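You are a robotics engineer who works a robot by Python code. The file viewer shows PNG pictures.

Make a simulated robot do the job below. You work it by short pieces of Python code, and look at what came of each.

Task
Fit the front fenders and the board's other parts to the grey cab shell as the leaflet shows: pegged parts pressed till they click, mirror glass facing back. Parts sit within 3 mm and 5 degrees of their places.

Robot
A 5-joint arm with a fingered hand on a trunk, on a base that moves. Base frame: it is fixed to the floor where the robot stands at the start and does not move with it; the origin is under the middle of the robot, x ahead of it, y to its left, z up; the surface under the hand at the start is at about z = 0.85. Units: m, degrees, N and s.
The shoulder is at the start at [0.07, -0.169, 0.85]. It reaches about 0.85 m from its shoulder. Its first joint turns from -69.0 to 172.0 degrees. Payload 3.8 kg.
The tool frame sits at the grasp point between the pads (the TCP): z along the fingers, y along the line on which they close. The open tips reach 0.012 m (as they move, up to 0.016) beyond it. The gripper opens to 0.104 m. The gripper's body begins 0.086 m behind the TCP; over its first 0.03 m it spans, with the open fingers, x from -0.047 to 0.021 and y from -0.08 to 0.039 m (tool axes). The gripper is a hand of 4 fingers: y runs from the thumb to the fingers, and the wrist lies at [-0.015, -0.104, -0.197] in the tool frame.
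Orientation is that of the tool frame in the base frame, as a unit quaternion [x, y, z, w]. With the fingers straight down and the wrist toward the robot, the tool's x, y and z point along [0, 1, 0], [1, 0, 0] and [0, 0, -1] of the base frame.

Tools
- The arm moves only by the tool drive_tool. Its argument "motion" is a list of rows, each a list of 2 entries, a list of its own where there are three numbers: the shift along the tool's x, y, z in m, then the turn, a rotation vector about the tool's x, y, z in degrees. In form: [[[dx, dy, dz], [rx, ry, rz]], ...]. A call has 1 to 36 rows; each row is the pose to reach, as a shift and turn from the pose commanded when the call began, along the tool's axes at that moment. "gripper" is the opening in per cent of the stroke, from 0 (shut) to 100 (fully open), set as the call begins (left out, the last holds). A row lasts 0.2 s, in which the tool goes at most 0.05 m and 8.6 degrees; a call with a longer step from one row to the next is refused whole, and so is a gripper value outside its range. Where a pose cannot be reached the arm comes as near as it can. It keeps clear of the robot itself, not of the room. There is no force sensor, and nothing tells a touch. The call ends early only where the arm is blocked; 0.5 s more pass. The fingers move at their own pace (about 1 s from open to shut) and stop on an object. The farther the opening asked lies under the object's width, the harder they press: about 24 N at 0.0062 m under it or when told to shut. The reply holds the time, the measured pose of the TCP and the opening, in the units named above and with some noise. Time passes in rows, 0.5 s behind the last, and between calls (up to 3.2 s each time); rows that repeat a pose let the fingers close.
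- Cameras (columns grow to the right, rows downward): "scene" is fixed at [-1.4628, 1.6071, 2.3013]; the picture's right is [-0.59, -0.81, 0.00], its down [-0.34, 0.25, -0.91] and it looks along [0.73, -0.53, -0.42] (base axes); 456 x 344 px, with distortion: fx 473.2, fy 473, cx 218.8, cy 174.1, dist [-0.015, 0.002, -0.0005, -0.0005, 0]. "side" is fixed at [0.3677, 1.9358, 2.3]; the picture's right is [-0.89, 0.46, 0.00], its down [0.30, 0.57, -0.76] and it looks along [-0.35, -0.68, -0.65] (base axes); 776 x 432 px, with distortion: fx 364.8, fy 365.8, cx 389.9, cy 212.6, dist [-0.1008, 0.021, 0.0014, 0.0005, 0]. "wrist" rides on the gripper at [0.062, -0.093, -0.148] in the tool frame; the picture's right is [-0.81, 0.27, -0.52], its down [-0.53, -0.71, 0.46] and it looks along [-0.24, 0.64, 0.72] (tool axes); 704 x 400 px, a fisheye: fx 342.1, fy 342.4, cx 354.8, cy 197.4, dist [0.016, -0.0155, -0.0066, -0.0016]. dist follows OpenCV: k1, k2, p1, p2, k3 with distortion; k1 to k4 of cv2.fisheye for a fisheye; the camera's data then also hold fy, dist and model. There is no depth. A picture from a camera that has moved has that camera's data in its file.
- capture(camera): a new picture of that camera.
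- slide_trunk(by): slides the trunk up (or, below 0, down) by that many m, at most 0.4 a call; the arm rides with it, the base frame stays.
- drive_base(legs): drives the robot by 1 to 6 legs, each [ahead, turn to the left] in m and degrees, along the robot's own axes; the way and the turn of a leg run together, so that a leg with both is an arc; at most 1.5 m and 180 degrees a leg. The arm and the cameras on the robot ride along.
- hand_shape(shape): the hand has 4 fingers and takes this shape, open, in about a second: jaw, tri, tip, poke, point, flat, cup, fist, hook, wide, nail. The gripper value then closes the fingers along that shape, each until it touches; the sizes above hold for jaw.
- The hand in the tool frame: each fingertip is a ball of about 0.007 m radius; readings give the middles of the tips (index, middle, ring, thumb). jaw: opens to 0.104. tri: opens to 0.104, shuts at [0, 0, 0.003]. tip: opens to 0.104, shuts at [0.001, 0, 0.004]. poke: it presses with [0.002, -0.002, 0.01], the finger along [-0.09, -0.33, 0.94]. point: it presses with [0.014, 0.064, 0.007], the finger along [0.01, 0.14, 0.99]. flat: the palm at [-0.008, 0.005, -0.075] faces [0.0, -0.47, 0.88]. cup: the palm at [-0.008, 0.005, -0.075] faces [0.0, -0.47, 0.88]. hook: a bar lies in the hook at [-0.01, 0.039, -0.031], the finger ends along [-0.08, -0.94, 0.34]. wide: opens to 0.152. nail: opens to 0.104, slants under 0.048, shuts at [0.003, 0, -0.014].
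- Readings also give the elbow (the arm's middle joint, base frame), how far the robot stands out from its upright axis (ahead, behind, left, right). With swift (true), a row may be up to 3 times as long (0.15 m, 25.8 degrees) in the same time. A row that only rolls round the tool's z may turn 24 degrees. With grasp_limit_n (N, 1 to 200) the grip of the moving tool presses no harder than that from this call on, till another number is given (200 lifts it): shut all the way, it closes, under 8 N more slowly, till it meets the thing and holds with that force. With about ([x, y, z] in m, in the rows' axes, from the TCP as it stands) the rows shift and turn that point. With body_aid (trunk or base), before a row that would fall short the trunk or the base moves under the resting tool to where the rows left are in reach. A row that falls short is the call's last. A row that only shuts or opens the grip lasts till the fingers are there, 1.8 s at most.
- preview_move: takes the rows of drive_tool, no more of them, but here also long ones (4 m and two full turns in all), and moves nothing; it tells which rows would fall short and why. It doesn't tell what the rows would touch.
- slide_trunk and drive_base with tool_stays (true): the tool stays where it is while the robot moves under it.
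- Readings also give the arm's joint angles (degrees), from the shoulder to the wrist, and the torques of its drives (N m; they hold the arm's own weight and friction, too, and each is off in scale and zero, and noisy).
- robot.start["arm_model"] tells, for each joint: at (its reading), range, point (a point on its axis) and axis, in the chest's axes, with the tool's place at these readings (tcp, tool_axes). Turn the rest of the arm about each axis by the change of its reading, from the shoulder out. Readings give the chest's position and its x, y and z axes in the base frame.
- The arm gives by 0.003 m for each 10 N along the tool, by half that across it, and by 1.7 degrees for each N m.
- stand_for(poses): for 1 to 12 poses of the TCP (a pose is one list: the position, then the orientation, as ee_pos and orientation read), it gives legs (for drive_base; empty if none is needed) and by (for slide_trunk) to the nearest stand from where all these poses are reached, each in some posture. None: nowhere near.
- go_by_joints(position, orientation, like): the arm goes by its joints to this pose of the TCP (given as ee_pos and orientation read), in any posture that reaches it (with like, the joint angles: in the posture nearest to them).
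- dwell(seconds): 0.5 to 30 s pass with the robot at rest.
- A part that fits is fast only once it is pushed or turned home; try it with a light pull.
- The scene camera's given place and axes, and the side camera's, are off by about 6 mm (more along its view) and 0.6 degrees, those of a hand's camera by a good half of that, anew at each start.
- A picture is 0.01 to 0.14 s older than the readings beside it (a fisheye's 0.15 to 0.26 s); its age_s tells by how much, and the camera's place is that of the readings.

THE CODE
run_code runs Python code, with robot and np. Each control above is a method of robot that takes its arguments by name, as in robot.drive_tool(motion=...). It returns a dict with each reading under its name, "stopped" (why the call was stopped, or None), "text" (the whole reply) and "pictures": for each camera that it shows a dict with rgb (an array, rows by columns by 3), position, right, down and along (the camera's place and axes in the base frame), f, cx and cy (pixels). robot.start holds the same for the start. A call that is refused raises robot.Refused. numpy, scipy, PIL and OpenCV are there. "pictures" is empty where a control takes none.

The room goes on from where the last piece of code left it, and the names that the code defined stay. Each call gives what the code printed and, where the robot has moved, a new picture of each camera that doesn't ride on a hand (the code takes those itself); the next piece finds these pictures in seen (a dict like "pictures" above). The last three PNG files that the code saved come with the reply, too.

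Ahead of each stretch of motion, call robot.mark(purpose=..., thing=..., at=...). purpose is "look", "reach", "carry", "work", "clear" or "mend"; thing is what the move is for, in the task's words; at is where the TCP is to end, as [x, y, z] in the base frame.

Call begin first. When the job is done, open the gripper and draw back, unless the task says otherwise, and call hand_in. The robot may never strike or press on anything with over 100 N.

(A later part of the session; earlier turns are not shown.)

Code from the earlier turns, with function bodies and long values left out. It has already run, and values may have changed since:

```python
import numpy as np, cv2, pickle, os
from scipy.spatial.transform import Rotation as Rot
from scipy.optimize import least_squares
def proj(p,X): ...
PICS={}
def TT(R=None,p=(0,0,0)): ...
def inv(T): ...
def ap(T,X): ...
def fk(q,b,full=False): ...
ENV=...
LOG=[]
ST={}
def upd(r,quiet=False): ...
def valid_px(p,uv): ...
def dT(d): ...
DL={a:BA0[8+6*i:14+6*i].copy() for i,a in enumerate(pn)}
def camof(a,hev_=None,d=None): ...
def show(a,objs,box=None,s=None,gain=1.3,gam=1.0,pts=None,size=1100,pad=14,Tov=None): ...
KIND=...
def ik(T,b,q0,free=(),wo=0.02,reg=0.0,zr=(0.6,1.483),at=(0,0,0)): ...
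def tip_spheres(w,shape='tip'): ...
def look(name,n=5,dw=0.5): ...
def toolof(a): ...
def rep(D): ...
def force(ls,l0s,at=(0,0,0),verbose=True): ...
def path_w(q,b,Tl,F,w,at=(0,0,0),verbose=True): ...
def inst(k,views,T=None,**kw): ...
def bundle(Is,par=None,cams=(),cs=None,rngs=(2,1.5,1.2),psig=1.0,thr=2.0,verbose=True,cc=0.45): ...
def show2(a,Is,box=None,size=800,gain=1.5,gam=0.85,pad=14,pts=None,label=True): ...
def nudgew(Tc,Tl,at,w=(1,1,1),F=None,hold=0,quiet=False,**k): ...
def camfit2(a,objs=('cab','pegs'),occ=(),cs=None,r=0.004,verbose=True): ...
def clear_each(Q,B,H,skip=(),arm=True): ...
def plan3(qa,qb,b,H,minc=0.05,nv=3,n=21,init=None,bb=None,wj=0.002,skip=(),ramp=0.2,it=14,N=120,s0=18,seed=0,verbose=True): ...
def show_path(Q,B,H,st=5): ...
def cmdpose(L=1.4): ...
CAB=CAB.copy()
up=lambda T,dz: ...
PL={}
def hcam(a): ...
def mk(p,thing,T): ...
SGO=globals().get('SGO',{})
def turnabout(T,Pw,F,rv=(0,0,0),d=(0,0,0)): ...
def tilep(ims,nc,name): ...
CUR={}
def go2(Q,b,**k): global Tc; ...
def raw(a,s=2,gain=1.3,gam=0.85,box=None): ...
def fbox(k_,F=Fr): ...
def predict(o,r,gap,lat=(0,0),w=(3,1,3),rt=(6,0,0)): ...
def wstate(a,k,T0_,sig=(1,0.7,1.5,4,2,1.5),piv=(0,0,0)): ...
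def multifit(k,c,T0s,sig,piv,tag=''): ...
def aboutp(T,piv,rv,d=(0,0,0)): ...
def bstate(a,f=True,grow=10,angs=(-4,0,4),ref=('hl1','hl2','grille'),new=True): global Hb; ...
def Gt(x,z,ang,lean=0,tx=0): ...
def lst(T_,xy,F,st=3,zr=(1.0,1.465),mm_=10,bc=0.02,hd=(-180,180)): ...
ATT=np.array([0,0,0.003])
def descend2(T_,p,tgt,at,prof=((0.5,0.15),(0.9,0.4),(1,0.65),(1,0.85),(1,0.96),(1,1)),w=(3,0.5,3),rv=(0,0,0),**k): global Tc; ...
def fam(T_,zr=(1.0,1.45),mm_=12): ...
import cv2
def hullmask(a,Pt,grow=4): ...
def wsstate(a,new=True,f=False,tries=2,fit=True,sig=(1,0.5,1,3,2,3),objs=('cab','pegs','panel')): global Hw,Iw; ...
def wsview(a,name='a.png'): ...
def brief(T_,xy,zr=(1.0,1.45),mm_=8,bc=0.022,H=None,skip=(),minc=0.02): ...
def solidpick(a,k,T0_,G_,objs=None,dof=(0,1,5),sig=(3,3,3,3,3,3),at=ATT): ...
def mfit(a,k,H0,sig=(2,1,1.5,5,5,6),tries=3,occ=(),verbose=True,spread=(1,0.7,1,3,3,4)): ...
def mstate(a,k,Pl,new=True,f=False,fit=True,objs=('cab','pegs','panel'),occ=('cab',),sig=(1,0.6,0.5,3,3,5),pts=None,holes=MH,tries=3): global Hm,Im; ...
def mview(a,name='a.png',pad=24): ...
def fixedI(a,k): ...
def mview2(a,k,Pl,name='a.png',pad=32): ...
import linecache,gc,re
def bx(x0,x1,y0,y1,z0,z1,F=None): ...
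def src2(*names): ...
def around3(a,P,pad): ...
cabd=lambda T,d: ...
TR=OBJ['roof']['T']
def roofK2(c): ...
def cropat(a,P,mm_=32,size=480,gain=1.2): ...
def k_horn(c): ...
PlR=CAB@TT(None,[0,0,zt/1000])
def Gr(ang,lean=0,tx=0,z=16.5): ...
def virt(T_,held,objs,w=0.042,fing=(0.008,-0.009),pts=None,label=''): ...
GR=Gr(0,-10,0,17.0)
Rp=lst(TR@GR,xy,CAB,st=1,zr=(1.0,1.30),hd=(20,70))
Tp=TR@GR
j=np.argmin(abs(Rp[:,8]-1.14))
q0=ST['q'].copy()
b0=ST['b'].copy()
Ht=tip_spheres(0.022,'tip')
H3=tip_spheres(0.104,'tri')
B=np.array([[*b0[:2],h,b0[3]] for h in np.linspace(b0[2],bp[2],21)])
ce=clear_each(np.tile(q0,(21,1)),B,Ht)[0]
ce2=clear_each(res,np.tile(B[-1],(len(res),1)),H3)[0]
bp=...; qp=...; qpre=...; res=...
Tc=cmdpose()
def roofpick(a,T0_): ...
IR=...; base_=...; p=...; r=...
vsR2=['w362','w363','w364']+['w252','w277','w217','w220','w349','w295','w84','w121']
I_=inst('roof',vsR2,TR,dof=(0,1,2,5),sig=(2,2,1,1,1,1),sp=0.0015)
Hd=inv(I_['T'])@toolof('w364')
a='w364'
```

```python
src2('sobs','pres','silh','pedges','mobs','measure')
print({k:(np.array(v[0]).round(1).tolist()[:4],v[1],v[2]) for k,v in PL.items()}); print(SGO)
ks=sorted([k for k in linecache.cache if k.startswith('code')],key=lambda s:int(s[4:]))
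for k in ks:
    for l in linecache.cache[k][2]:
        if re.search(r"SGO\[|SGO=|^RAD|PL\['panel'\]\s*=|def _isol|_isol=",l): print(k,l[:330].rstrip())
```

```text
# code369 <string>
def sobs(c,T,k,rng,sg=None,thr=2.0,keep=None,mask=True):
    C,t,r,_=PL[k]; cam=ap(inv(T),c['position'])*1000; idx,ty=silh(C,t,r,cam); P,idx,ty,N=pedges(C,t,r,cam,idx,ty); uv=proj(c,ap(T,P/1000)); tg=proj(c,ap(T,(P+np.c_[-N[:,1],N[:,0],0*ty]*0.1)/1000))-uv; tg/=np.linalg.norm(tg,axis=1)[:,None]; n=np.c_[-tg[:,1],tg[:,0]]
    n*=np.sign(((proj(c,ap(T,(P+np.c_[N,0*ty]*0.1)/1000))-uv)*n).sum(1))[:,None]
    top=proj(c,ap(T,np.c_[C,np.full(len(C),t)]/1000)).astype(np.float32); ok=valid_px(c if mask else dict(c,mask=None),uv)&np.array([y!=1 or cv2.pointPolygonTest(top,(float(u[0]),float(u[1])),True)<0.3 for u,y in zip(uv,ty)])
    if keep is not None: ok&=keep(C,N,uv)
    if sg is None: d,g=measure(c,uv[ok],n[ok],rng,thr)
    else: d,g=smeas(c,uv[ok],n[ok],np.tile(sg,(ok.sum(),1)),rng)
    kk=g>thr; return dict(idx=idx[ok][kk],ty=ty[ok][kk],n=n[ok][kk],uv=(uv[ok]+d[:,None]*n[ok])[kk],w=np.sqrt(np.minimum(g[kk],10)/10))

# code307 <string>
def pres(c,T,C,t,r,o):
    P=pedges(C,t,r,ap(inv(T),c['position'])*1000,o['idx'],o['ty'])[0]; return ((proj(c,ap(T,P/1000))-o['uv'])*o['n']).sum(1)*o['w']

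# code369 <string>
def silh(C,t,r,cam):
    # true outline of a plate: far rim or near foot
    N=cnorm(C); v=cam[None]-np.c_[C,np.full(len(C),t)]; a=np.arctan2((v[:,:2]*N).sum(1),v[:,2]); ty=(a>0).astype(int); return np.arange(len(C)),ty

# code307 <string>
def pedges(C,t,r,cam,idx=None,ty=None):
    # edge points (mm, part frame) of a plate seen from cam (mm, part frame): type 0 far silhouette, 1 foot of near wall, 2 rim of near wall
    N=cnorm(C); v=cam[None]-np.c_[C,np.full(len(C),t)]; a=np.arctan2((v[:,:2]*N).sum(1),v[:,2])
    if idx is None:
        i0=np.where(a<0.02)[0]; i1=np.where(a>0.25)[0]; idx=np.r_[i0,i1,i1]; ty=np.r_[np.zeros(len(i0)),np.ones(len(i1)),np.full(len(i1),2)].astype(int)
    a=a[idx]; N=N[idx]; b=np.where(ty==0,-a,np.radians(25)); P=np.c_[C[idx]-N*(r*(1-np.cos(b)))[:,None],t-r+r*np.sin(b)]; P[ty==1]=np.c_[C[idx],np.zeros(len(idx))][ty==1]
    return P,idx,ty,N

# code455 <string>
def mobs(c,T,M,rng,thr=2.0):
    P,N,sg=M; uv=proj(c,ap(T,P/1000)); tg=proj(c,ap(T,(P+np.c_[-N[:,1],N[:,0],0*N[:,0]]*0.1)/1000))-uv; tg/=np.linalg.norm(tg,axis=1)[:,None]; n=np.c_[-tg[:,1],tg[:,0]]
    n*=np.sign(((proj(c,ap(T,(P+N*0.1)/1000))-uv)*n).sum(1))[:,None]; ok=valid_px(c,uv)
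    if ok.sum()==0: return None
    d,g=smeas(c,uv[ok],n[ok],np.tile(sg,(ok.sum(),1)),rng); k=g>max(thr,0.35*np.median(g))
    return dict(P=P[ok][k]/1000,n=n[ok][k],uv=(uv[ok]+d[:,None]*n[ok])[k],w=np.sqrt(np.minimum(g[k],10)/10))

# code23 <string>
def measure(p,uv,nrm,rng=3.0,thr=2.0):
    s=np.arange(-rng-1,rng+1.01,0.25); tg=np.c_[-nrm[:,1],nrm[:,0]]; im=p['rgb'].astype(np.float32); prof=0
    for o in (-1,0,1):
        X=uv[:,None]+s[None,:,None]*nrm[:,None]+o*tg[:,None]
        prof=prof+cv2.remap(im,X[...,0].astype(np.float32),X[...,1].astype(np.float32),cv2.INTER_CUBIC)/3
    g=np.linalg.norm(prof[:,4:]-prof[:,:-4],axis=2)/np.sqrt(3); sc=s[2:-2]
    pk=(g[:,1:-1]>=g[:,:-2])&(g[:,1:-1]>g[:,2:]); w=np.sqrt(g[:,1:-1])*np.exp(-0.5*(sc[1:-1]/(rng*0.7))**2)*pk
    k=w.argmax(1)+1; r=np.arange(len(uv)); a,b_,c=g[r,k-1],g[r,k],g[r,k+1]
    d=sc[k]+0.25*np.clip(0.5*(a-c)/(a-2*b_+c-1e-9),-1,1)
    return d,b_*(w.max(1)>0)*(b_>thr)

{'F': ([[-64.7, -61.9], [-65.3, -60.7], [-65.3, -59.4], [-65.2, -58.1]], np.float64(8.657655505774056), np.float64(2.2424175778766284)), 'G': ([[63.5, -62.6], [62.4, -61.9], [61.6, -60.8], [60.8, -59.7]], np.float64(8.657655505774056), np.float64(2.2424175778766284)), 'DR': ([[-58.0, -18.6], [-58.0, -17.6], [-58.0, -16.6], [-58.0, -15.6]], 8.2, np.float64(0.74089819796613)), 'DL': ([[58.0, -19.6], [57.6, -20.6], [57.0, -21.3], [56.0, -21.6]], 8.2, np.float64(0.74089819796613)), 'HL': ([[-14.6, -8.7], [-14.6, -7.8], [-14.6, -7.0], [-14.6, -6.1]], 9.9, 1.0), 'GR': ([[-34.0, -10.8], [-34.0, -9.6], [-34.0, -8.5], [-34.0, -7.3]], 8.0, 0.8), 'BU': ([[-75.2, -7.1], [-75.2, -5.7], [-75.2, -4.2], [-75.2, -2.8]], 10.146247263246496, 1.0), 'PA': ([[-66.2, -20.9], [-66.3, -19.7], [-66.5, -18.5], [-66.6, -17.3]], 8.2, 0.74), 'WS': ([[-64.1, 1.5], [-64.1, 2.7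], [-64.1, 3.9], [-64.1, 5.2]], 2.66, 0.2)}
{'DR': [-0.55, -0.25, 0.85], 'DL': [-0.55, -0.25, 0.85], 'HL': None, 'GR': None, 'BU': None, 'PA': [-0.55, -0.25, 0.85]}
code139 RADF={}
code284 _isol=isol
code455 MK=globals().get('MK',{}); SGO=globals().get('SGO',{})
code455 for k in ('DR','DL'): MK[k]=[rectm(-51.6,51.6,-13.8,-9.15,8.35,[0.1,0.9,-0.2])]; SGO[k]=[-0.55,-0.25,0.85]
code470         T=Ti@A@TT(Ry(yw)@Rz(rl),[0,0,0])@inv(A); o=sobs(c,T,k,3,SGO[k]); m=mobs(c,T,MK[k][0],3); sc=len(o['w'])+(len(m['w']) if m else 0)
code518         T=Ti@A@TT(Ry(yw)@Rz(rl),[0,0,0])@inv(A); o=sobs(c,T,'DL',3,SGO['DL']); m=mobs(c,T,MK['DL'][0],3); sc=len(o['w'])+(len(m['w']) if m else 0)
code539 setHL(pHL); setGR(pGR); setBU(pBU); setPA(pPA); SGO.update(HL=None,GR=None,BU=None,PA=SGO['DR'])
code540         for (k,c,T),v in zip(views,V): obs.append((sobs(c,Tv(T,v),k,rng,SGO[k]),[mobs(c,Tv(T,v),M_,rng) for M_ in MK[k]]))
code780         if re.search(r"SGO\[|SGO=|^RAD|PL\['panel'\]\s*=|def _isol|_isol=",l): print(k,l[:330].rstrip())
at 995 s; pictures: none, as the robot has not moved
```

```python
RP=dict(hl=71.9,hw=77.0,t=7.5,r=1.2,vl=18.2,vw=67.5,vz=2.6,vb=0.0,px=-50.0,py=54.0,qx=53.9,qy=9.05,dil=0.0,dr=0.0,va=7.0)
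def roofpts(P,cam):
    # silhouette samples of the roof (mm): point, tangent, outward normal, colour class
    out=[]; hl,hw,t,r=P['hl'],P['hw'],P['t'],P['r']
    def edge(C,N):
        C=np.array(C,float); N=np.array(N,float); v=cam[None]-np.c_[C,np.full(len(C),t/2)]; a=np.arctan2(v[:,:2]@N,v[:,2]); near=a>0
        n3=np.c_[np.cos(a)[:,None]*N[None],-np.sin(a)]
        X=np.c_[C-N*r,np.where(near,r,t-r)]+n3*r
        out.append((X,np.tile([-N[1],N[0],0],(len(C),1)),np.tile([*N,0],(len(C),1)),np.zeros(len(C),int)))
    u=np.linspace(-1,1,64)
    for s in (1,-1):
        edge(np.c_[u*(hl-4),np.full(64,s*hw)],(0,s)); edge(np.c_[np.full(5,-hl),s*(hw-np.linspace(3,7,5))],(-1,0))
    edge(np.c_[np.full(64,hl),u*(hw-4)],(1,0))
    x=-hl-P['vl']; z=P['vb'] if cam[0]<x else P['vz']
    out.append((np.c_[np.full(64,x),u*(P['vw']-2),np.full(64,z)],np.tile([0,1,0],(64,1)),np.tile([-1,0,0],(64,1)),np.ones(64,int)))
    for s in (1,-1):
        f=np.linspace(0.12,0.7,8); z=(P['vb'] if cam[1]*s>P['vw'] else P['vz'])+f*(P['va']-P['vz'])
        out.append((np.c_[x+f*P['vl'],np.full(8,s*P['vw']),z],np.tile([1,0,0.24],(8,1)),np.tile([0,s,0],(8,1)),np.ones(8,int)))
    return [np.concatenate([o_[i] for o_ in out]) for i in range(4)]
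roofpegs=lambda P,z=2.1:np.array([[P['px'],P['py'],P['t']+z],[P['px'],-P['py'],P['t']+z],[P['qx'],P['qy'],P['t']+z],[P['qx'],-P['qy'],P['t']+z]])
def chroma(c):
    im=c['rgb'].astype(np.float32); s=im.sum(2)+60
    return (im[...,1]-im[...,2])/s,(im[...,0]-im[...,1])/s
def roofobs(c,T_,P,rng=2.5,pegs=True):
    cam=ap(inv(T_),c['position'])*1000; X,Tg,N,cl=roofpts(P,cam); uv=proj(c,ap(T_,X/1000)); tg=proj(c,ap(T_,(X+Tg*0.1)/1000))-uv; tg/=np.linalg.norm(tg,axis=1)[:,None]; n=np.c_[-tg[:,1],tg[:,0]]
    n*=np.sign(((proj(c,ap(T_,(X+N*0.1)/1000))-uv)*n).sum(1))[:,None]; ok=valid_px(c,uv+4*n)&valid_px(c,uv-4*n); Ch=chroma(c); s=np.arange(-rng-2,rng+2.01,0.25); d=np.zeros(len(X)); g=np.zeros(len(X))
    for j in (0,1):
        k=np.where(ok&(cl==j))[0]
        if not len(k): continue
        pr=0
        for o_ in (-0.7,0,0.7):
            U=(uv[k,None]+s[None,:,None]*n[k,None]+o_*tg[k,None]).astype(np.float32); pr=pr+cv2.remap(Ch[j],U[...,0],U[...,1],cv2.INTER_LINEAR)/3
        gr=pr[:,:-4]-pr[:,4:]; sc=s[2:-2]; m=(gr*(np.abs(sc)<=rng)).argmax(1); w=np.clip(gr-0.25*gr[np.arange(len(k)),m][:,None],0,None)*(np.abs(sc[None]-sc[m][:,None])<=1.75)
        d[k]=(w*sc).sum(1)/(w.sum(1)+1e-9); g[k]=gr[np.arange(len(k)),m]
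    k=np.where(g>0.022)[0]; o=dict(k=k,n=n[k],uv=uv[k]+d[k,None]*n[k],cl=cl[k],pk=[],puv=[])
    if pegs:
        for i,X_ in enumerate(roofpegs(P)):
            u0=proj(c,ap(T_,X_[None]/1000))[0]; R=3.3/np.linalg.norm(X_-cam)*342+2.0
            if not valid_px(c,u0[None]+R*np.array([[1,0],[-1,0],[0,1],[0,-1]])).all(): continue
            for it in range(3):
                yy,xx=np.mgrid[int(u0[1]-R-3):int(u0[1]+R+4),int(u0[0]-R-3):int(u0[0]+R+4)]; yy=np.clip(yy,0,399); xx=np.clip(xx,0,703); rr=np.hypot(xx-u0[0],yy-u0[1]); Y=Ch[0][yy,xx]; bg=np.median(Y[(rr>R)&(rr<R+2.5)])
                w=np.clip((bg-Y)/bg-0.2,0,0.5)*(rr<R)
                if w.sum()<1 or bg<0.15: break
                u0=np.array([(w*xx).sum(),(w*yy).sum()])/w.sum()
            else: o['pk'].append(i); o['puv'].append(u0)
    return o
def roofres(c,T_,P,o,wp=3.0):
    X=roofpts(P,ap(inv(T_),c['position'])*1000)[0][o['k']]; r=((proj(c,ap(T_,X/1000))-o['uv'])*o['n']).sum(1)+np.where(o['cl']==0,P['dil'],P['dr'])
    return np.r_[r,wp*(proj(c,ap(T_,roofpegs(P)[o['pk']]/1000))-np.array(o['puv'])).ravel()] if o['pk'] else r
vs_=['w362','w363','w364','w252','w277','w217','w220','w349','w295','w348','w279','w191']; keys=['hl','hw','t','vl','vw','vz','vb','px','py','qx','qy','dil','dr']; sg_=np.array([1,1,.5,1,1,1,1,1,1,1,1,.5,.5]); P0=dict(RP); TRf=I_['T'].copy()
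cs_=[camof(a) for a in vs_]; x=np.zeros(len(keys)+6*len(vs_)); un=lambda x:(dict(P0,**{k:P0[k]+v for k,v in zip(keys,x)}),[TRf@dT(d*np.r_[[1e-3]*3,[1e-3]*3]) for d in x[len(keys):].reshape(-1,6)])
for rng in (2.5,1.5):
    P_,Ts_=un(x); Os=[roofobs(c_,T_,P_,rng) for c_,T_ in zip(cs_,Ts_)]
    def f_(x):
        P_,Ts_=un(x); return np.r_[np.concatenate([roofres(c_,T_,P_,o_) for c_,T_,o_ in zip(cs_,Ts_,Os)]),x[:len(keys)]/sg_*0.8,(x[len(keys):].reshape(-1,6)/[2,2,1.2,2,2,3]).ravel()*0.8]
    x=least_squares(f_,x,loss='soft_l1',f_scale=0.3,max_nfev=8).x
RP,Ts_=un(x); print({k:round(float(v),2) for k,v in RP.items()})
for a,c_,T_,o_,d in zip(vs_,cs_,Ts_,Os,x[len(keys):].reshape(-1,6)):
    rr=roofres(c_,T_,RP,o_,1); n_=len(o_['k']); print(a,n_,'med %.2f'%np.median(np.abs(rr[:n_])),o_['pk'],rr[n_:].round(2),d.round(1))
Hd=inv(Ts_[2])@toolof('w364'); print((ap(Hd,ATT)*1000).round(1),(ap(Hd,np.array(PICS['w364']['r']['fingertips'])[[0,1,3]])*1000).round(1)); HR0=inv(Hd)
```

```text
{'hl': 72.65, 'hw': 77.65, 't': 7.83, 'r': 1.2, 'vl': 18.01, 'vw': 68.56, 'vz': 2.27, 'vb': 0.64, 'px': -50.41, 'py': 54.32, 'qx': 53.49, 'qy': 9.07, 'dil': -0.06, 'dr': 0.08, 'va': 7.0}
w362 258 med 0.19 [0, 1, 2, 3] [-0.08  0.06 -0.32  0.52  0.12  0.23  0.11  0.18] [-0.1 -0.9  2.4  0.2  0.3  2.1]
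w363 176 med 0.12 [0, 1] [-0.04  0.4  -0.09  0.01] [ 0.7  0.4 -0.5 -1.5  2.6 -0.9]
w364 175 med 0.17 [0, 1] [-0.41  0.57  0.06 -0.01] [ 0.7  0.  -0.3 -2.1  3.9 -0.4]
w252 143 med 0.13 [1, 2, 3] [ 0.1   0.16 -0.03  0.52  0.01  0.45] [ 0.6 -0.2 -0.2 -1.9  1.9 -2.5]
w277 264 med 0.15 [0, 1, 2, 3] [ 0.04 -0.02  0.68  0.07  0.24 -0.04  0.48 -0.18] [ 0.4 -0.2  0.2 -0.7 -4.   0.4]
w217 178 med 0.14 [1, 2, 3] [-0.64  0.56  0.11 -0.16 -0.03 -0.17] [-1.3 -0.4 -0.7 -6.6 -7.   2.1]
w220 165 med 0.09 [1, 2, 3] [-1.    1.18 -0.07  0.81  0.    0.47] [-0.4  0.4  0.5  0.2  2.7 -2. ]
w349 186 med 0.17 [0, 1] [-5.51  2.87  0.01  0.69] [ 0.7  1.7 -0.3 -0.4 -0.8 -1.9]
w295 143 med 0.11 [2, 3] [ 0.27 -0.67  0.36 -0.6 ] [ 1.  -0.1  2.6 -0.  -0.2 -0.2]
w348 282 med 0.13 [0, 1, 2, 3] [-0.1   0.06 -0.13 -0.09 -0.26  0.15  0.06 -0.02] [ -1.   -2.    3.8 -10.4  -0.9   0.2]
w279 166 med 0.16 [0, 1, 2, 3] [ 0.15  0.06  0.06  0.09 -1.62  2.35 -0.95  1.59] [ 1.9  1.1 -0.5 -0.9 -2.6  2.1]
w191 168 med 0.15 [0, 2, 3] [ 0.28 -0.03 -0.45  1.36 -0.76  2.19] [-0.9  0.3  0.1  0.9 -0.9 -1.7]
[-5.5  0.1 18.8] [[-14.3  37.3  16.6]
 [  3.3  37.2  19.4]
 [ -5.6 -38.1  18.6]]
at 995 s; pictures: none, as the robot has not moved
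```

```python
def rfit(a,H0,sig=(1.5,1.5,1.5,1.5,1.5,1.5),rngs=(4,2.5,1.5),verbose=True):
    c=hcam(a); A=TT(None,[-0.0045,0,0.017]); x=np.zeros(6); un=lambda x:H0@A@dT(x*np.r_[[1e-3]*3,[np.pi/180]*3])@inv(A)
    for rng in rngs:
        o=roofobs(c,un(x),RP,rng); s=least_squares(lambda x:np.r_[roofres(c,un(x),RP,o),x/np.array(sig)*0.8],x,loss='soft_l1',f_scale=0.3,max_nfev=12); x=s.x
    n_=len(o['k']); sd=np.sqrt(np.diag(np.linalg.inv(s.jac.T@s.jac)))*0.6
    if verbose: print(' rfit',a,n_,'med %.2f'%np.median(np.abs(s.fun[:n_])),'pegs',o['pk'],(s.fun[n_:-6]/3).round(2),'d',x.round(2),'sd',sd.round(2))
    return un(x)
Href=rfit('w364',HR0); print('bias of a free fit',rep(inv(HR0)@Href))
Tc=nudgew(Tc,[turnabout(Tc,ap(Tc,ATT),TR,rv=(0,0,0),d=(0.5,0,-1.4))]*4,ATT,w=(1,1,1),gripper=0,grasp_limit_n=24)
look('w365'); print(ST['r']['fingertips'],ST['r']['gripper_width'])
HR=rfit('w365',inv(toolof('w365'))@toolof('w364')@HR0); print((ap(inv(HR),np.array(ST['r']['fingertips'])[[0,1,3]])*1000).round(1),rep(inv(HR)@inv(GR)))
IRh=inst('roof',['w365'],HR,hand=True); tilep([show2('w365',[IRh],size=1000,pad=20,gain=1.2)],1,'a.png')
```

```text
rfit w364 175 med 0.16 pegs [0, 1] [-0.23  0.55  0.72  0.  ] d [ 0.08 -0.05  0.26 -0.35  0.35  0.  ] sd [0.07 0.07 0.18 0.2  0.2  0.05]
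bias of a free fit (array([-0.02, -0.16,  0.24]), array([-0.35,  0.35,  0.  ]))
end q [-43.9 122.2  86.4  35.7  69. ] mm 0.00 deg [-0.2  -0.26 -0.14]
nudge t 996.1 None w 0.0457 tq [ 7.5   9.17 -0.52 -0.14 -0.03] []
[[0.0077, 0.0259, 0.0021], [-0.0084, 0.025, 0.004], [-0.0255, -0.0069, -0.0606], [0.0012, -0.0269, 0.0026]] 0.0371
 rfit w365 178 med 0.14 pegs [0, 1] [-0.45  0.41  0.63 -0.12] d [-0.03  1.44 -0.52 -0.37  0.16 -0.2 ] sd [0.07 0.07 0.18 0.19 0.19 0.05]
[[-12.8  25.5  17.8]
 [  3.3  24.6  18.9]
 [ -6.3 -27.3  18. ]] (array([-0.39, -0.2 ,  1.18]), array([ 0.52, -0.85,  0.01]))
at 997 s; pictures: scene, side, a.png
```

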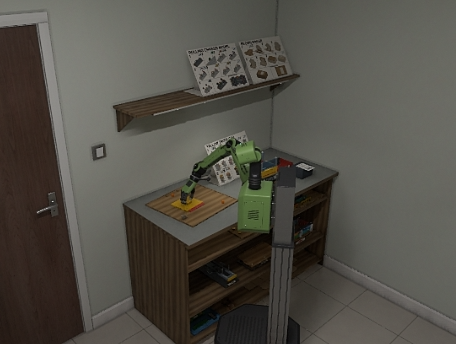

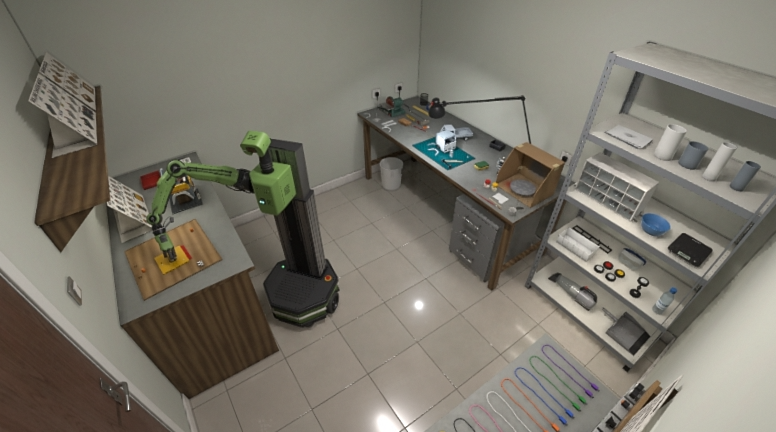

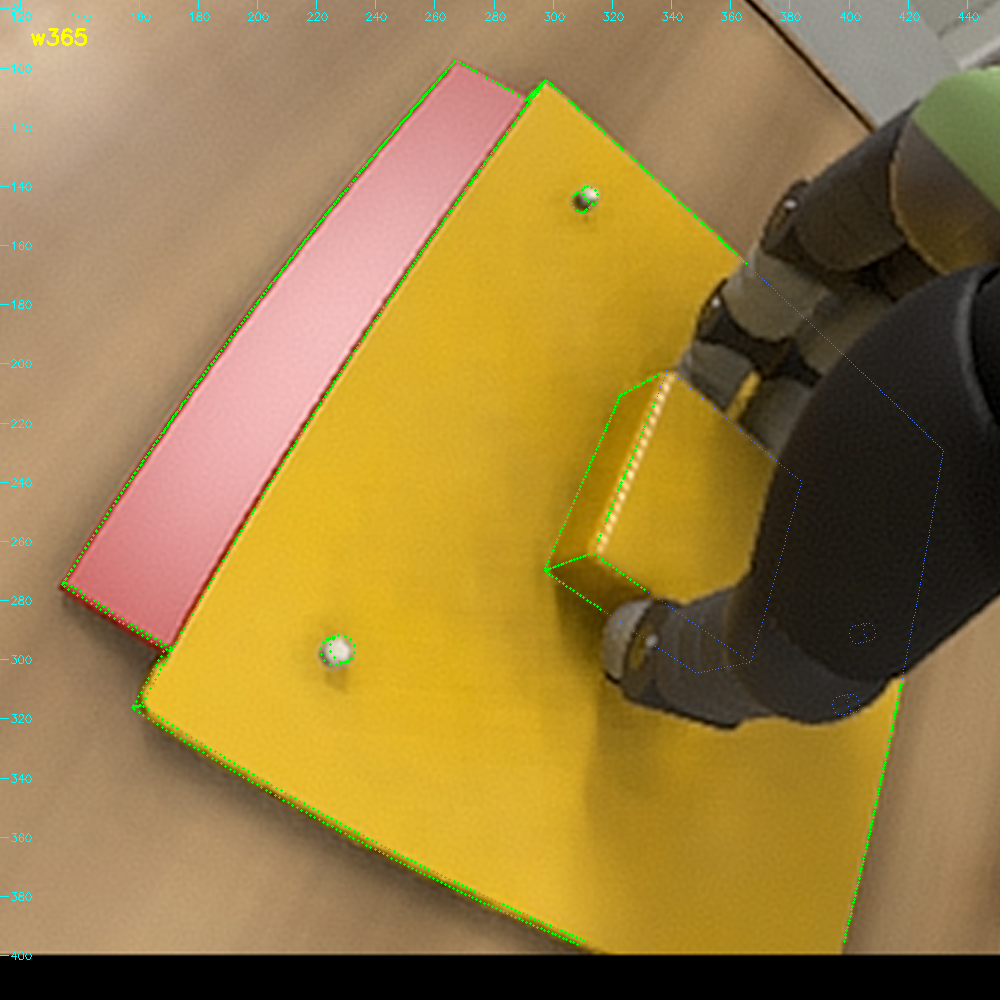

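```python
ENV.pop('p_roof',None); ENV.pop('p_roofb',None)
mk('carry','roof',PlR@inv(HR))
r_=upd(robot.slide_trunk(by=round(1.32-ST['b'][3],4)))
Tc=cmdpose(); ST['bb']=ST['b'].copy()
look('w366'); print(ST['r']['fingertips'],ST['r']['gripper_width'])
HR=rfit('w366',HR); print((ap(inv(HR),np.array(ST['r']['fingertips'])[[0,1,3]])*1000).round(1),rep(inv(HR)@inv(GR)))
Tst=up(PlR,3)@inv(HR); Rq=lst(Tst,ST['b'][:2],CAB,st=1,zr=(1.24,1.36),hd=(-20,40))
gx,gy=np.meshgrid(np.linspace(-0.086,0.068,9),np.linspace(-0.073,0.073,9)); HsR=np.r_[tip_spheres(0.04,'tri'),np.c_[ap(HR,np.c_[gx.ravel(),gy.ravel(),np.full(81,0.004)]),np.full(81,0.005)]]
j=np.argmin(abs(Rq[:,8]-1.32)); qpl=Rq[j,:5]; bpl=Rq[j,5:9].copy(); bpl[3]=ST['bb'][3]
qpre=path_w(qpl,bpl,[cabd(Tst,d) for d in ((0,0,10),(3,8,20),(8,20,28),(12,32,32))],CAB,(1,1,1),at=ATT)[-1]
qa=ik(Tc,ST['bb'],ST['q'],at=ATT)[0]
Q=np.linspace(qa,qpre,15); show_path(Q,np.tile(ST['bb'],(15,1)),HsR,7)
B=np.array([[*ST['bb'][:2],h,ST['bb'][3]] for h in np.linspace(ST['bb'][2],bpl[2]-1.5,21)]); show_path(np.tile(qpre,(21,1)),B,HsR,5)
print([np.degrees(np.arccos((fk(q,ST['bb'])@HR)[2,2])).round(1) for q in Q[::2]])
IRh=inst('roof',['w366'],HR,hand=True); tilep([show2('w366',[IRh],size=900,pad=20,gain=1.2)],1,'a.png')
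```

```text
t 999.2 stop None tcp [0.8298, 0.2501, 1.0549] q [-43.7 122.   86.5  35.7  69.1] b [ 0.1795  0.1752 46.1467  1.3191] w 0.0353 tq [12.47 10.01 -1.15  0.42  0.15]
[[0.0082, 0.0271, 0.0044], [-0.0104, 0.0265, 0.004], [-0.0264, -0.0042, -0.0663], [0.0001, -0.0272, 0.0026]] 0.0352
 rfit w366 179 med 0.23 pegs [0, 1] [-0.45  0.13  0.8  -0.56] d [ 0.58  0.84 -1.21 -0.23  0.64 -1.24] sd [0.09 0.1  0.23 0.22 0.26 0.06]
[[-14.   25.7  16.6]
 [  4.1  25.5  20.7]
 [ -5.2 -28.4  19.3]] (array([-0.78, -0.9 ,  2.42]), array([ 0.75, -1.49,  1.26]))
    [-54. 114.  49.  80.  40.] [13.87  1.36] m [12.] cons [-0.88 -0.36 -0.29] sing [0.079]
    [-53. 116.  49.  82.  41.] [12.31  1.34] m [13.] cons [-0.89 -0.35 -0.29] sing [0.076]
    [-51. 118.  49.  83.  43.] [11.02  1.32] m [15.] cons [0.89 0.35 0.29] sing [0.073]
    [-50. 120.  49.  85.  44.] [10.04  1.3 ] m [16.] cons [0.89 0.35 0.29] sing [0.071]
    [-48. 122.  48.  87.  46.] [9.29 1.28] m [18.] cons [0.89 0.35 0.29] sing [0.069]
    [-47. 123.  47.  89.  47.] [8.75 1.26] m [19.] cons [0.89 0.35 0.29] sing [0.067]
    [-45. 124.  46.  91.  48.] [8.42 1.24] m [21.] cons [0.88 0.36 0.29] sing [0.065]
end q [-46.6 121.   52.7  84.2  47.8] mm 0.00 deg [2.02 1.07 0.72]
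[[-44.    122.     86.     36.     69.      0.829   0.251   1.055   0.139]
 [-45.    122.     70.     60.     58.      0.86    0.204   1.093   0.105]
 [-47.    121.     53.     84.     48.      0.873   0.152   1.145   0.067]]
len 0.14 {} self 0.163 margin 19
[[-47.    121.     53.     84.     48.      0.873   0.152   1.145   0.067]
 [-47.    121.     53.     84.     48.      0.86    0.042   1.145   0.083]
 [-47.    121.     53.     84.     48.      0.83   -0.065   1.145   0.043]
 [-47.    121.     53.     84.     48.      0.784  -0.166   1.145   0.029]
 [-47.    121.     53.     84.     48.      0.722  -0.257   1.145   0.027]]
len 0.44 {'c_rear': 0.0301, 'c_rpL': 0.0282, 'c_fpL': 0.0322, 'c_rpR': 0.0265, 'c_fpR': 0.0293, 'a_ws': 0.0338, 'a_m1': 0.0458, 'a_m2': 0.0426} self 0.165 margin 19
[np.float64(1.7), np.float64(1.8), np.float64(1.8), np.float64(1.7), np.float64(1.6), np.float64(1.6), np.float64(1.8), np.float64(2.3)]
at 1000 s; pictures: scene, side, a.png
```

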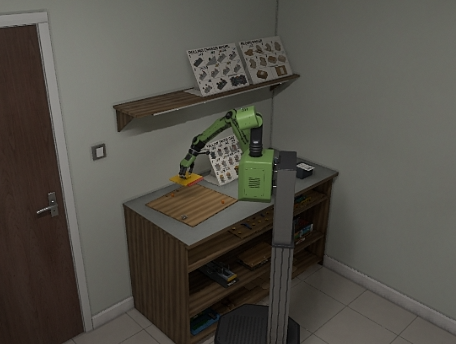

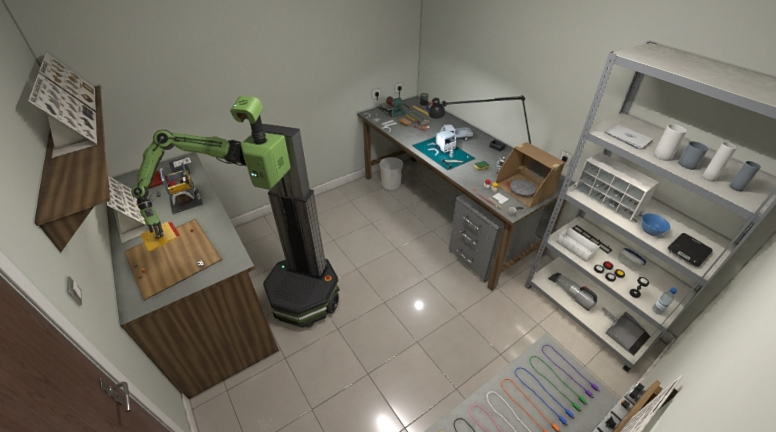

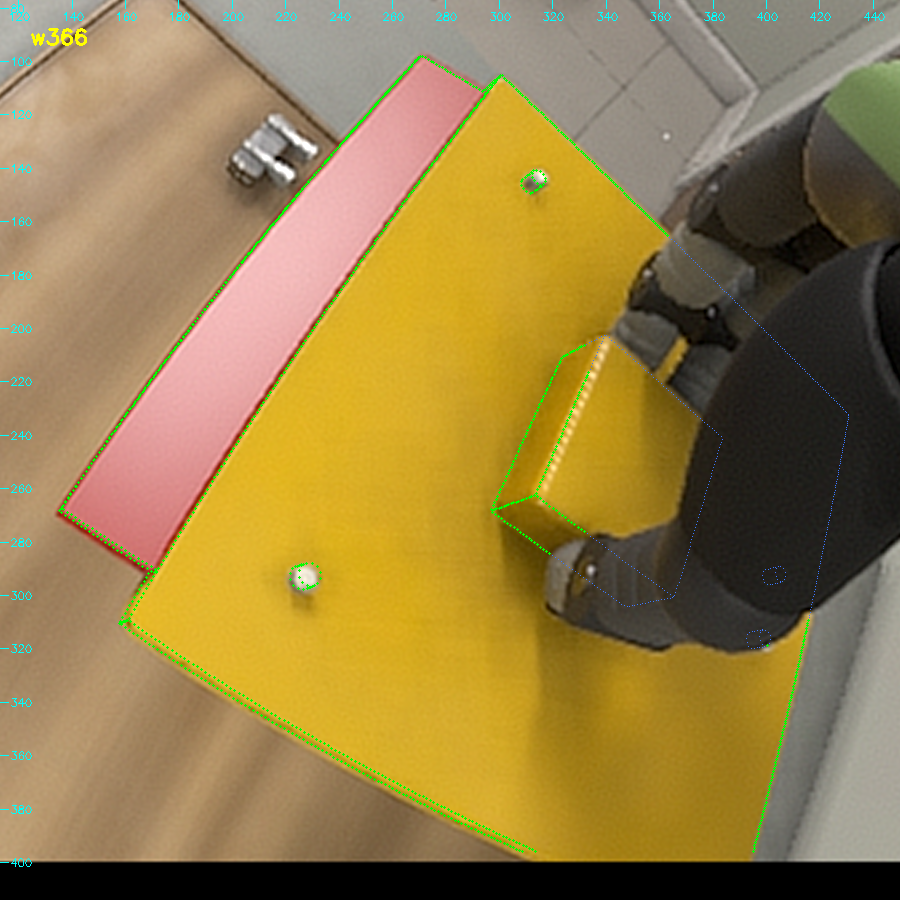

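```python
HR=rfit('w366',HR,sig=(2,2,2,2,2,2),rngs=(7,5,3,1.5)); HR=rfit('w366',HR,sig=(2,2,2,2,2,2),rngs=(3,1.5)); print((ap(inv(HR),np.array(ST['r']['fingertips'])[[0,1,3]])*1000).round(1),rep(inv(HR)@inv(GR)))
look('w367'); print(ST['r']['fingertips'],ST['r']['gripper_width'])
HR=rfit('w367',HR,sig=(2,2,2,2,2,2)); print((ap(inv(HR),np.array(ST['r']['fingertips'])[[0,1,3]])*1000).round(1),rep(inv(HR)@inv(GR)))
IRh=inst('roof',['w367'],HR,hand=True); tilep([show2('w367',[IRh],size=900,pad=20,gain=1.2),raw('w367',s=7,box=(285,175,410,300),gain=1.6)],2,'a.png')
```

```text
rfit w366 179 med 0.25 pegs [0, 1] [-0.48  0.16  0.8  -0.56] d [ 0.   -0.   -0.01 -0.02 -0.   -0.  ] sd [0.09 0.1  0.23 0.23 0.27 0.06]
 rfit w366 179 med 0.26 pegs [0, 1] [-0.46  0.14  0.79 -0.56] d [-0.   -0.    0.01  0.02 -0.   -0.  ] sd [0.09 0.1  0.23 0.22 0.27 0.06]
[[-14.   25.7  16.7]
 [  4.1  25.5  20.7]
 [ -5.2 -28.4  19.3]] (array([-0.78, -0.9 ,  2.43]), array([ 0.76, -1.48,  1.26]))
[[0.0081, 0.0254, 0.0035], [-0.0095, 0.0268, 0.0047], [-0.0264, -0.0042, -0.0663], [-0.0009, -0.0272, 0.0037]] 0.0351
 rfit w367 179 med 0.20 pegs [0, 1] [-0.33  0.15  0.73 -0.61] d [ 0.69 -0.04  0.21 -0.58 -0.16  1.84] sd [0.07 0.08 0.21 0.22 0.24 0.06]
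[[-14.   24.4  17.6]
 [  3.5  25.5  19.9]
 [ -5.6 -28.3  17.9]] (array([-1.54, -0.8 ,  2.2 ]), array([ 1.32, -1.35, -0.59]))
at 1000 s; pictures: scene, side, a.png
```

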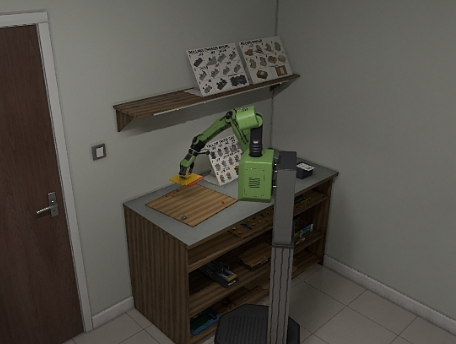

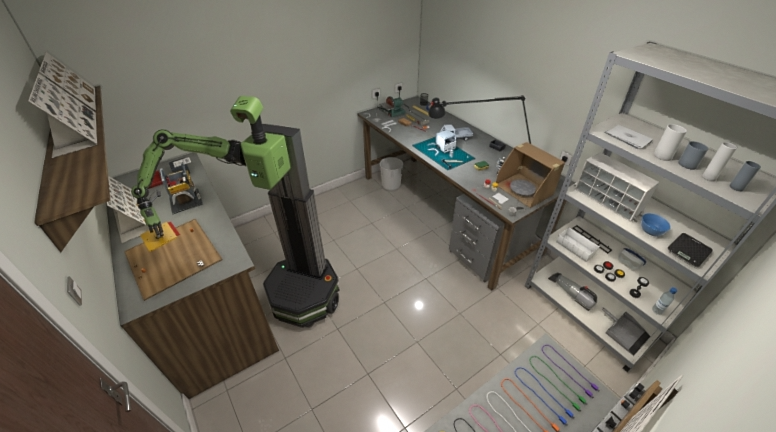

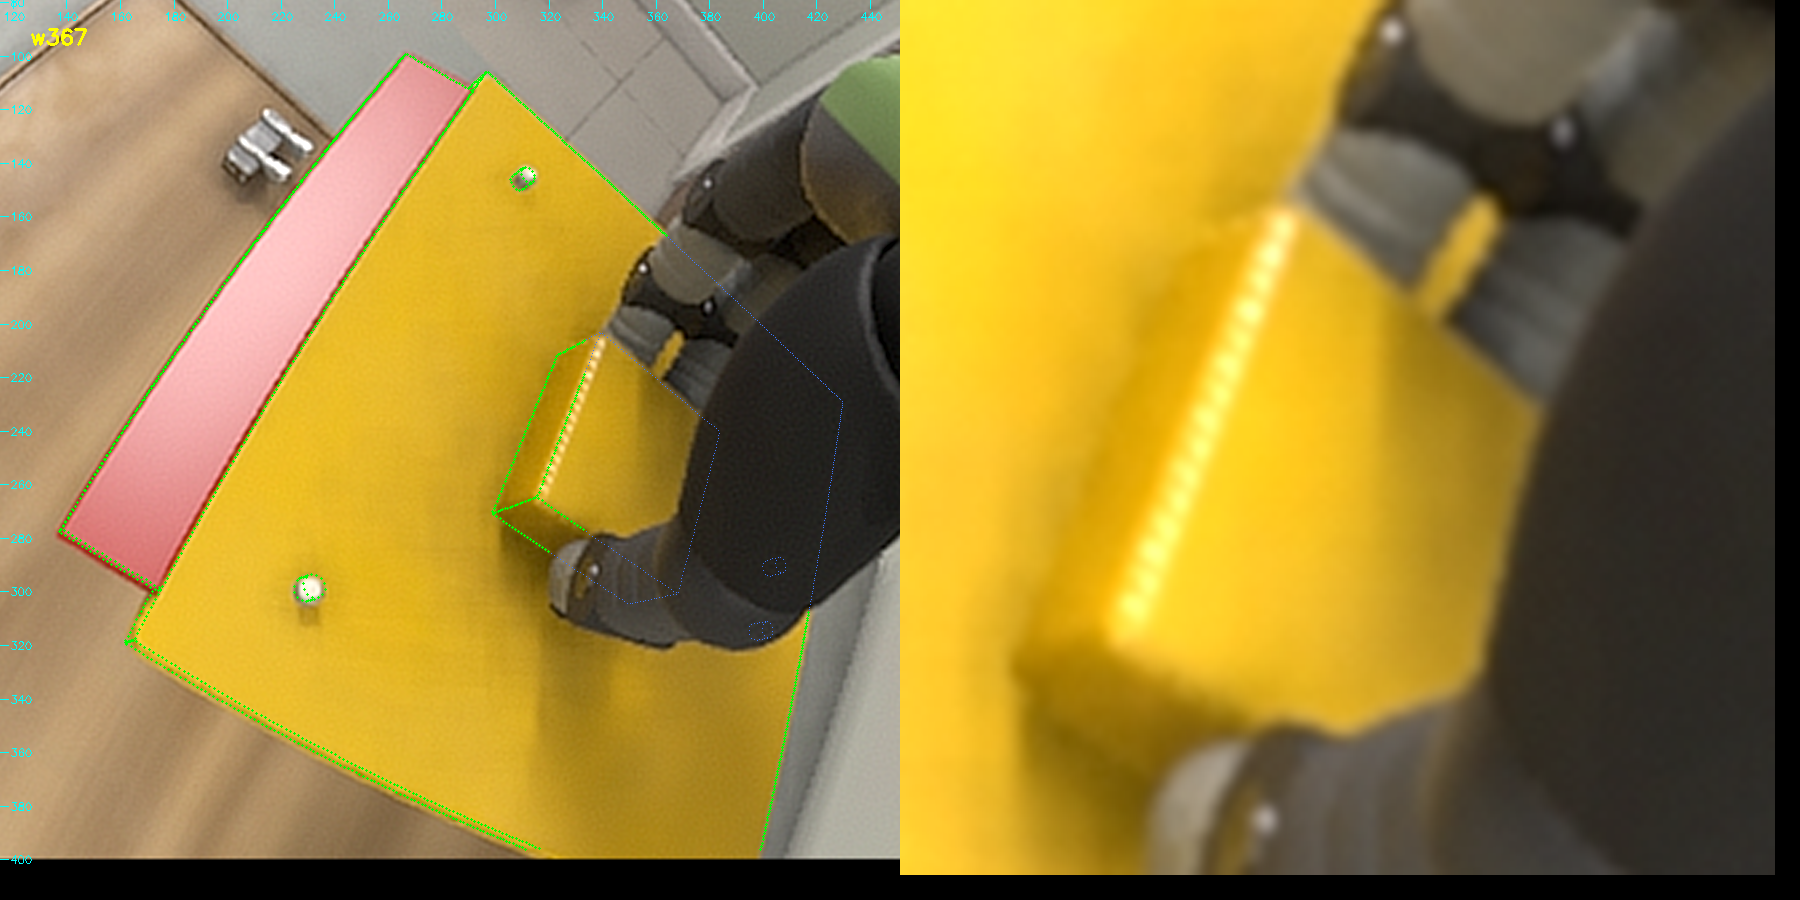

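```python
def watch(n,dw=0.5,tag='t'):
    global HR
    for i in range(n):
        look('tmp',n=1,dw=dw); HR=rfit('tmp',HR,sig=(2,2,2,2,2,2),rngs=(7,4,2),verbose=False); r_=ST['r']
        print(r_['t'],r_['gripper_width'],(np.array(r_['fingertips'])[[0,1,3]]*1000).round(1).tolist(),*rep(inv(GR@TT(None,[0,0,0]))@np.eye(4)@inv(HR))if False else rep(inv(HR)@inv(GR)))
    PICS.pop('tmp')
watch(8)
```

```text
1000.7 0.0351 [[8.1, 25.4, 3.5], [-9.5, 26.8, 4.7], [-0.9, -27.2, 3.7]] [-1.55 -0.79  2.2 ] [ 1.31 -1.35 -0.6 ]
1001.2 0.0351 [[8.1, 25.4, 3.5], [-9.5, 26.8, 4.7], [-0.9, -27.2, 3.7]] [-1.55 -0.8   2.18] [ 1.31 -1.33 -0.6 ]
1001.8 0.0351 [[8.1, 25.4, 3.5], [-9.5, 26.1, 3.9], [-0.9, -27.2, 3.7]] [-1.37 -0.83  2.25] [ 1.2  -1.35 -0.27]
1002.3 0.0351 [[8.1, 25.4, 3.5], [-9.5, 26.1, 3.9], [-0.9, -27.2, 3.7]] [-1.36 -0.8   2.23] [ 1.27 -1.4  -0.26]
1002.8 0.0351 [[8.1, 25.4, 3.5], [-9.5, 26.1, 3.9], [-0.9, -27.2, 3.7]] [-1.36 -0.82  2.24] [ 1.22 -1.36 -0.27]
1003.3 0.0351 [[8.1, 25.4, 3.5], [-9.5, 26.1, 3.9], [-0.9, -27.2, 3.7]] [-1.36 -0.81  2.22] [ 1.24 -1.37 -0.27]
1003.8 0.0351 [[8.1, 25.4, 3.5], [-9.5, 26.1, 3.9], [-0.9, -27.2, 3.7]] [-1.36 -0.83  2.25] [ 1.21 -1.38 -0.27]
1004.3 0.0349 [[9.1, 26.0, 4.2], [-8.6, 26.5, 4.3], [0.1, -27.2, 2.9]] [-1.3  -0.76  2.21] [ 1.26 -1.43 -0.24]
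at 1004 s; pictures: scene, side
```

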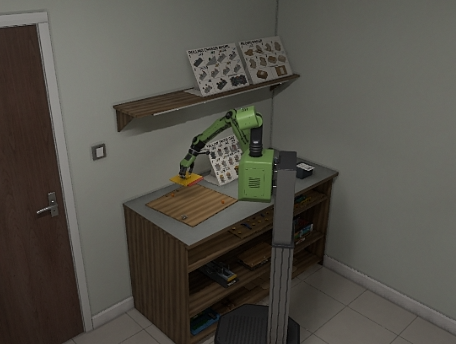

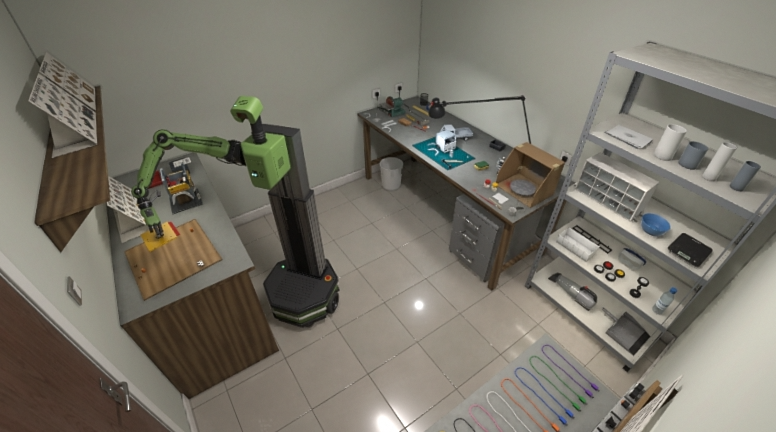

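```python
Tst=up(PlR,3)@inv(HR); Rq=lst(Tst,ST['b'][:2],CAB,st=1,zr=(1.30,1.34),hd=(-20,40))
HsR=np.r_[tip_spheres(0.04,'tri'),np.c_[ap(HR,np.c_[gx.ravel(),gy.ravel(),np.full(81,0.004)]),np.full(81,0.005)]]
j=np.argmin(abs(Rq[:,8]-1.32)); qpl=Rq[j,:5]; bpl=Rq[j,5:9].copy(); bpl[3]=ST['bb'][3]
qpre=path_w(qpl,bpl,[cabd(Tst,d) for d in ((0,0,10),(3,8,20),(8,20,28),(12,32,32))],CAB,(1,1,1),at=ATT)[-1]
qa=ik(Tc,ST['bb'],ST['q'],at=ATT)[0]
Q=np.linspace(qa,qpre,15); show_path(Q,np.tile(ST['bb'],(15,1)),HsR,14)
B=np.array([[*ST['bb'][:2],h,ST['bb'][3]] for h in np.linspace(ST['bb'][2],bpl[2]-1.5,21)]); ce=clear_each(np.tile(qpre,(21,1)),B,HsR)[0]; print(ce.min())
PEGR=np.array([[63.0,66.9,0],[63.0,-66.9,0],[-61.85,69.9,0],[-61.85,-69.9,0]])/1000
def rstate(a,new=True,f=False,objs=('cab','panel','doorR','m1','bumper'),cs=None,fit=True):
    global HR
    if new: look(a)
    if 'mask0' not in PICS[a]: PICS[a]['mask0']=PICS[a]['mask'].copy()
    PICS[a]['mask']=PICS[a]['mask0']
    if fit: HR=rfit(a,HR,sig=(1.5,1.5,1.5,1.5,1.5,2),rngs=(6,3,1.5))
    m=np.ones((400,704),np.uint8); c=hcam(a); u=np.linspace(-1,1,30); hl,hw=RP['hl'],RP['hw']
    for x0,x1,w_ in ((-hl,hl,hw),(-hl-RP['vl'],-hl,RP['vw'])):
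        xs=x0+(x1-x0)*(u+1)/2; C=np.r_[np.c_[xs,0*u-w_],np.c_[0*u+x1,u*w_],np.c_[xs[::-1],0*u+w_],np.c_[0*u+x0,-u*w_]]
        for z in (0,4,7.5): cv2.fillPoly(m,[proj(c,ap(HR,np.c_[C,np.full(len(C),z)]/1000)).round().astype(np.int32)],0)
    PICS[a]['mask']=PICS[a]['mask0']*cv2.erode(m,np.ones((5,5),np.uint8)); camfit2(a,list(objs),occ=('cab','m1','doorR','panel'),cs=cs or [.002]*3+[.0015]*3); PICS[a]['mask1']=PICS[a]['mask']; PICS[a]['mask']=PICS[a]['mask0']
    P=toolof(a)@HR; o=(ap(P,PEGR)-ap(PlR,PEGR))@CAB[:3,:3]*1000
    r=np.degrees(Rot.from_matrix(CAB[:3,:3].T@P[:3,:3]@PlR[:3,:3].T@CAB[:3,:3]).as_rotvec())
    print(a,'holes RL,RR,FL,FR',o.round(2).tolist(),'deg',r.round(2),'cmd-cam',((Tc[:3,3]-toolof(a)[:3,3])@CAB[:3,:3]*1000).round(1),'w',ST['r']['gripper_width'],'F',force(LOG[-2:],base_,ATT,verbose=False).round(1) if f else '')
    CUR.update(a=a,H=HR,F=CAB,at=ap(HR,PEGR.mean(0)),holes=PEGR,Pl=PlR); return o,r
def rview(a,box=(90,240,330,400),size=1500,objs=('cab','panel','doorR','m1','bumper'),name='a.png'):
    Is=[inst(k,[a]) for k in objs]+[inst('roof',[a],HR,hand=True)]; tilep([show2(a,Is,box=box,size=size,gain=1.5)],1,name)
KIND['roof'][1].update(hl=RP['hl'],hw=RP['hw'],t=RP['t'],vl=RP['vl'],vw=RP['vw'],px=RP['px'],py=RP['py'],qx=RP['qx'],qy=RP['qy'])
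if ce.min()>0.02:
    go2(Q,ST['bb'])
    r_=upd(robot.drive_base(legs=[[0,round(float(bpl[2]-ST['b'][2]),2)]]))
    Tc=cmdpose(); ST['bb']=ST['b'].copy()
    o,r=rstate('w368'); rview('w368')
```

```text
[-52. 116.  50.  81.  43.] [12.29  1.34] m [14.] cons [-0.89 -0.35 -0.3 ] sing [0.077]
    [-50. 118.  50.  82.  44.] [11.01  1.32] m [16.] cons [0.89 0.35 0.3 ] sing [0.074]
    [-49. 120.  50.  84.  46.] [10.02  1.3 ] m [17.] cons [0.89 0.35 0.3 ] sing [0.072]
end q [-46.  120.4  53.2  83.4  49.1] mm 0.00 deg [2.04 1.07 0.77]
[[-44.    122.     86.     36.     69.      0.829   0.251   1.055   0.139]
 [-46.    120.     53.     83.     49.      0.873   0.152   1.144   0.069]]
len 0.14 {} self 0.163 margin 20
0.026490115115365778
rows 5 t 1006.2 None q [-45.9 120.4  52.9  83.7  49.4] w 0.0349 tq [11.01 11.47 -1.4   0.56  0.12] err [-0.06  0.   -1.23] []
t 1008.6 stop None tcp [0.7335, -0.2423, 1.1448] q [-45.9 120.5  53.1  83.4  49.4] b [ 0.1788  0.1748 11.2391  1.3197] w 0.0349 tq [10.89 11.49 -2.22  0.57  0.11]
 rfit w368 180 med 0.21 pegs [0, 1] [-0.34  0.07  0.06 -0.05] d [-0.69 -0.23 -0.32  1.46 -0.32 -0.62] sd [0.05 0.09 0.14 0.12 0.13 0.06]
cam w368 coarse 0.76 [-0.1  0.6  1.8 -0.4  1.4  0.3] [104, 46, 43, 37, 31]
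w368 holes RL,RR,FL,FR [[12.9, 33.06, 38.07], [12.95, 33.32, 29.77], [12.92, 32.9, 40.05], [12.97, 33.17, 31.38]] deg [3.56 0.83 0.05] cmd-cam [-0.9  0.2  0.5] w 0.0349 F
at 1009 s; pictures: scene, side, a.png
```

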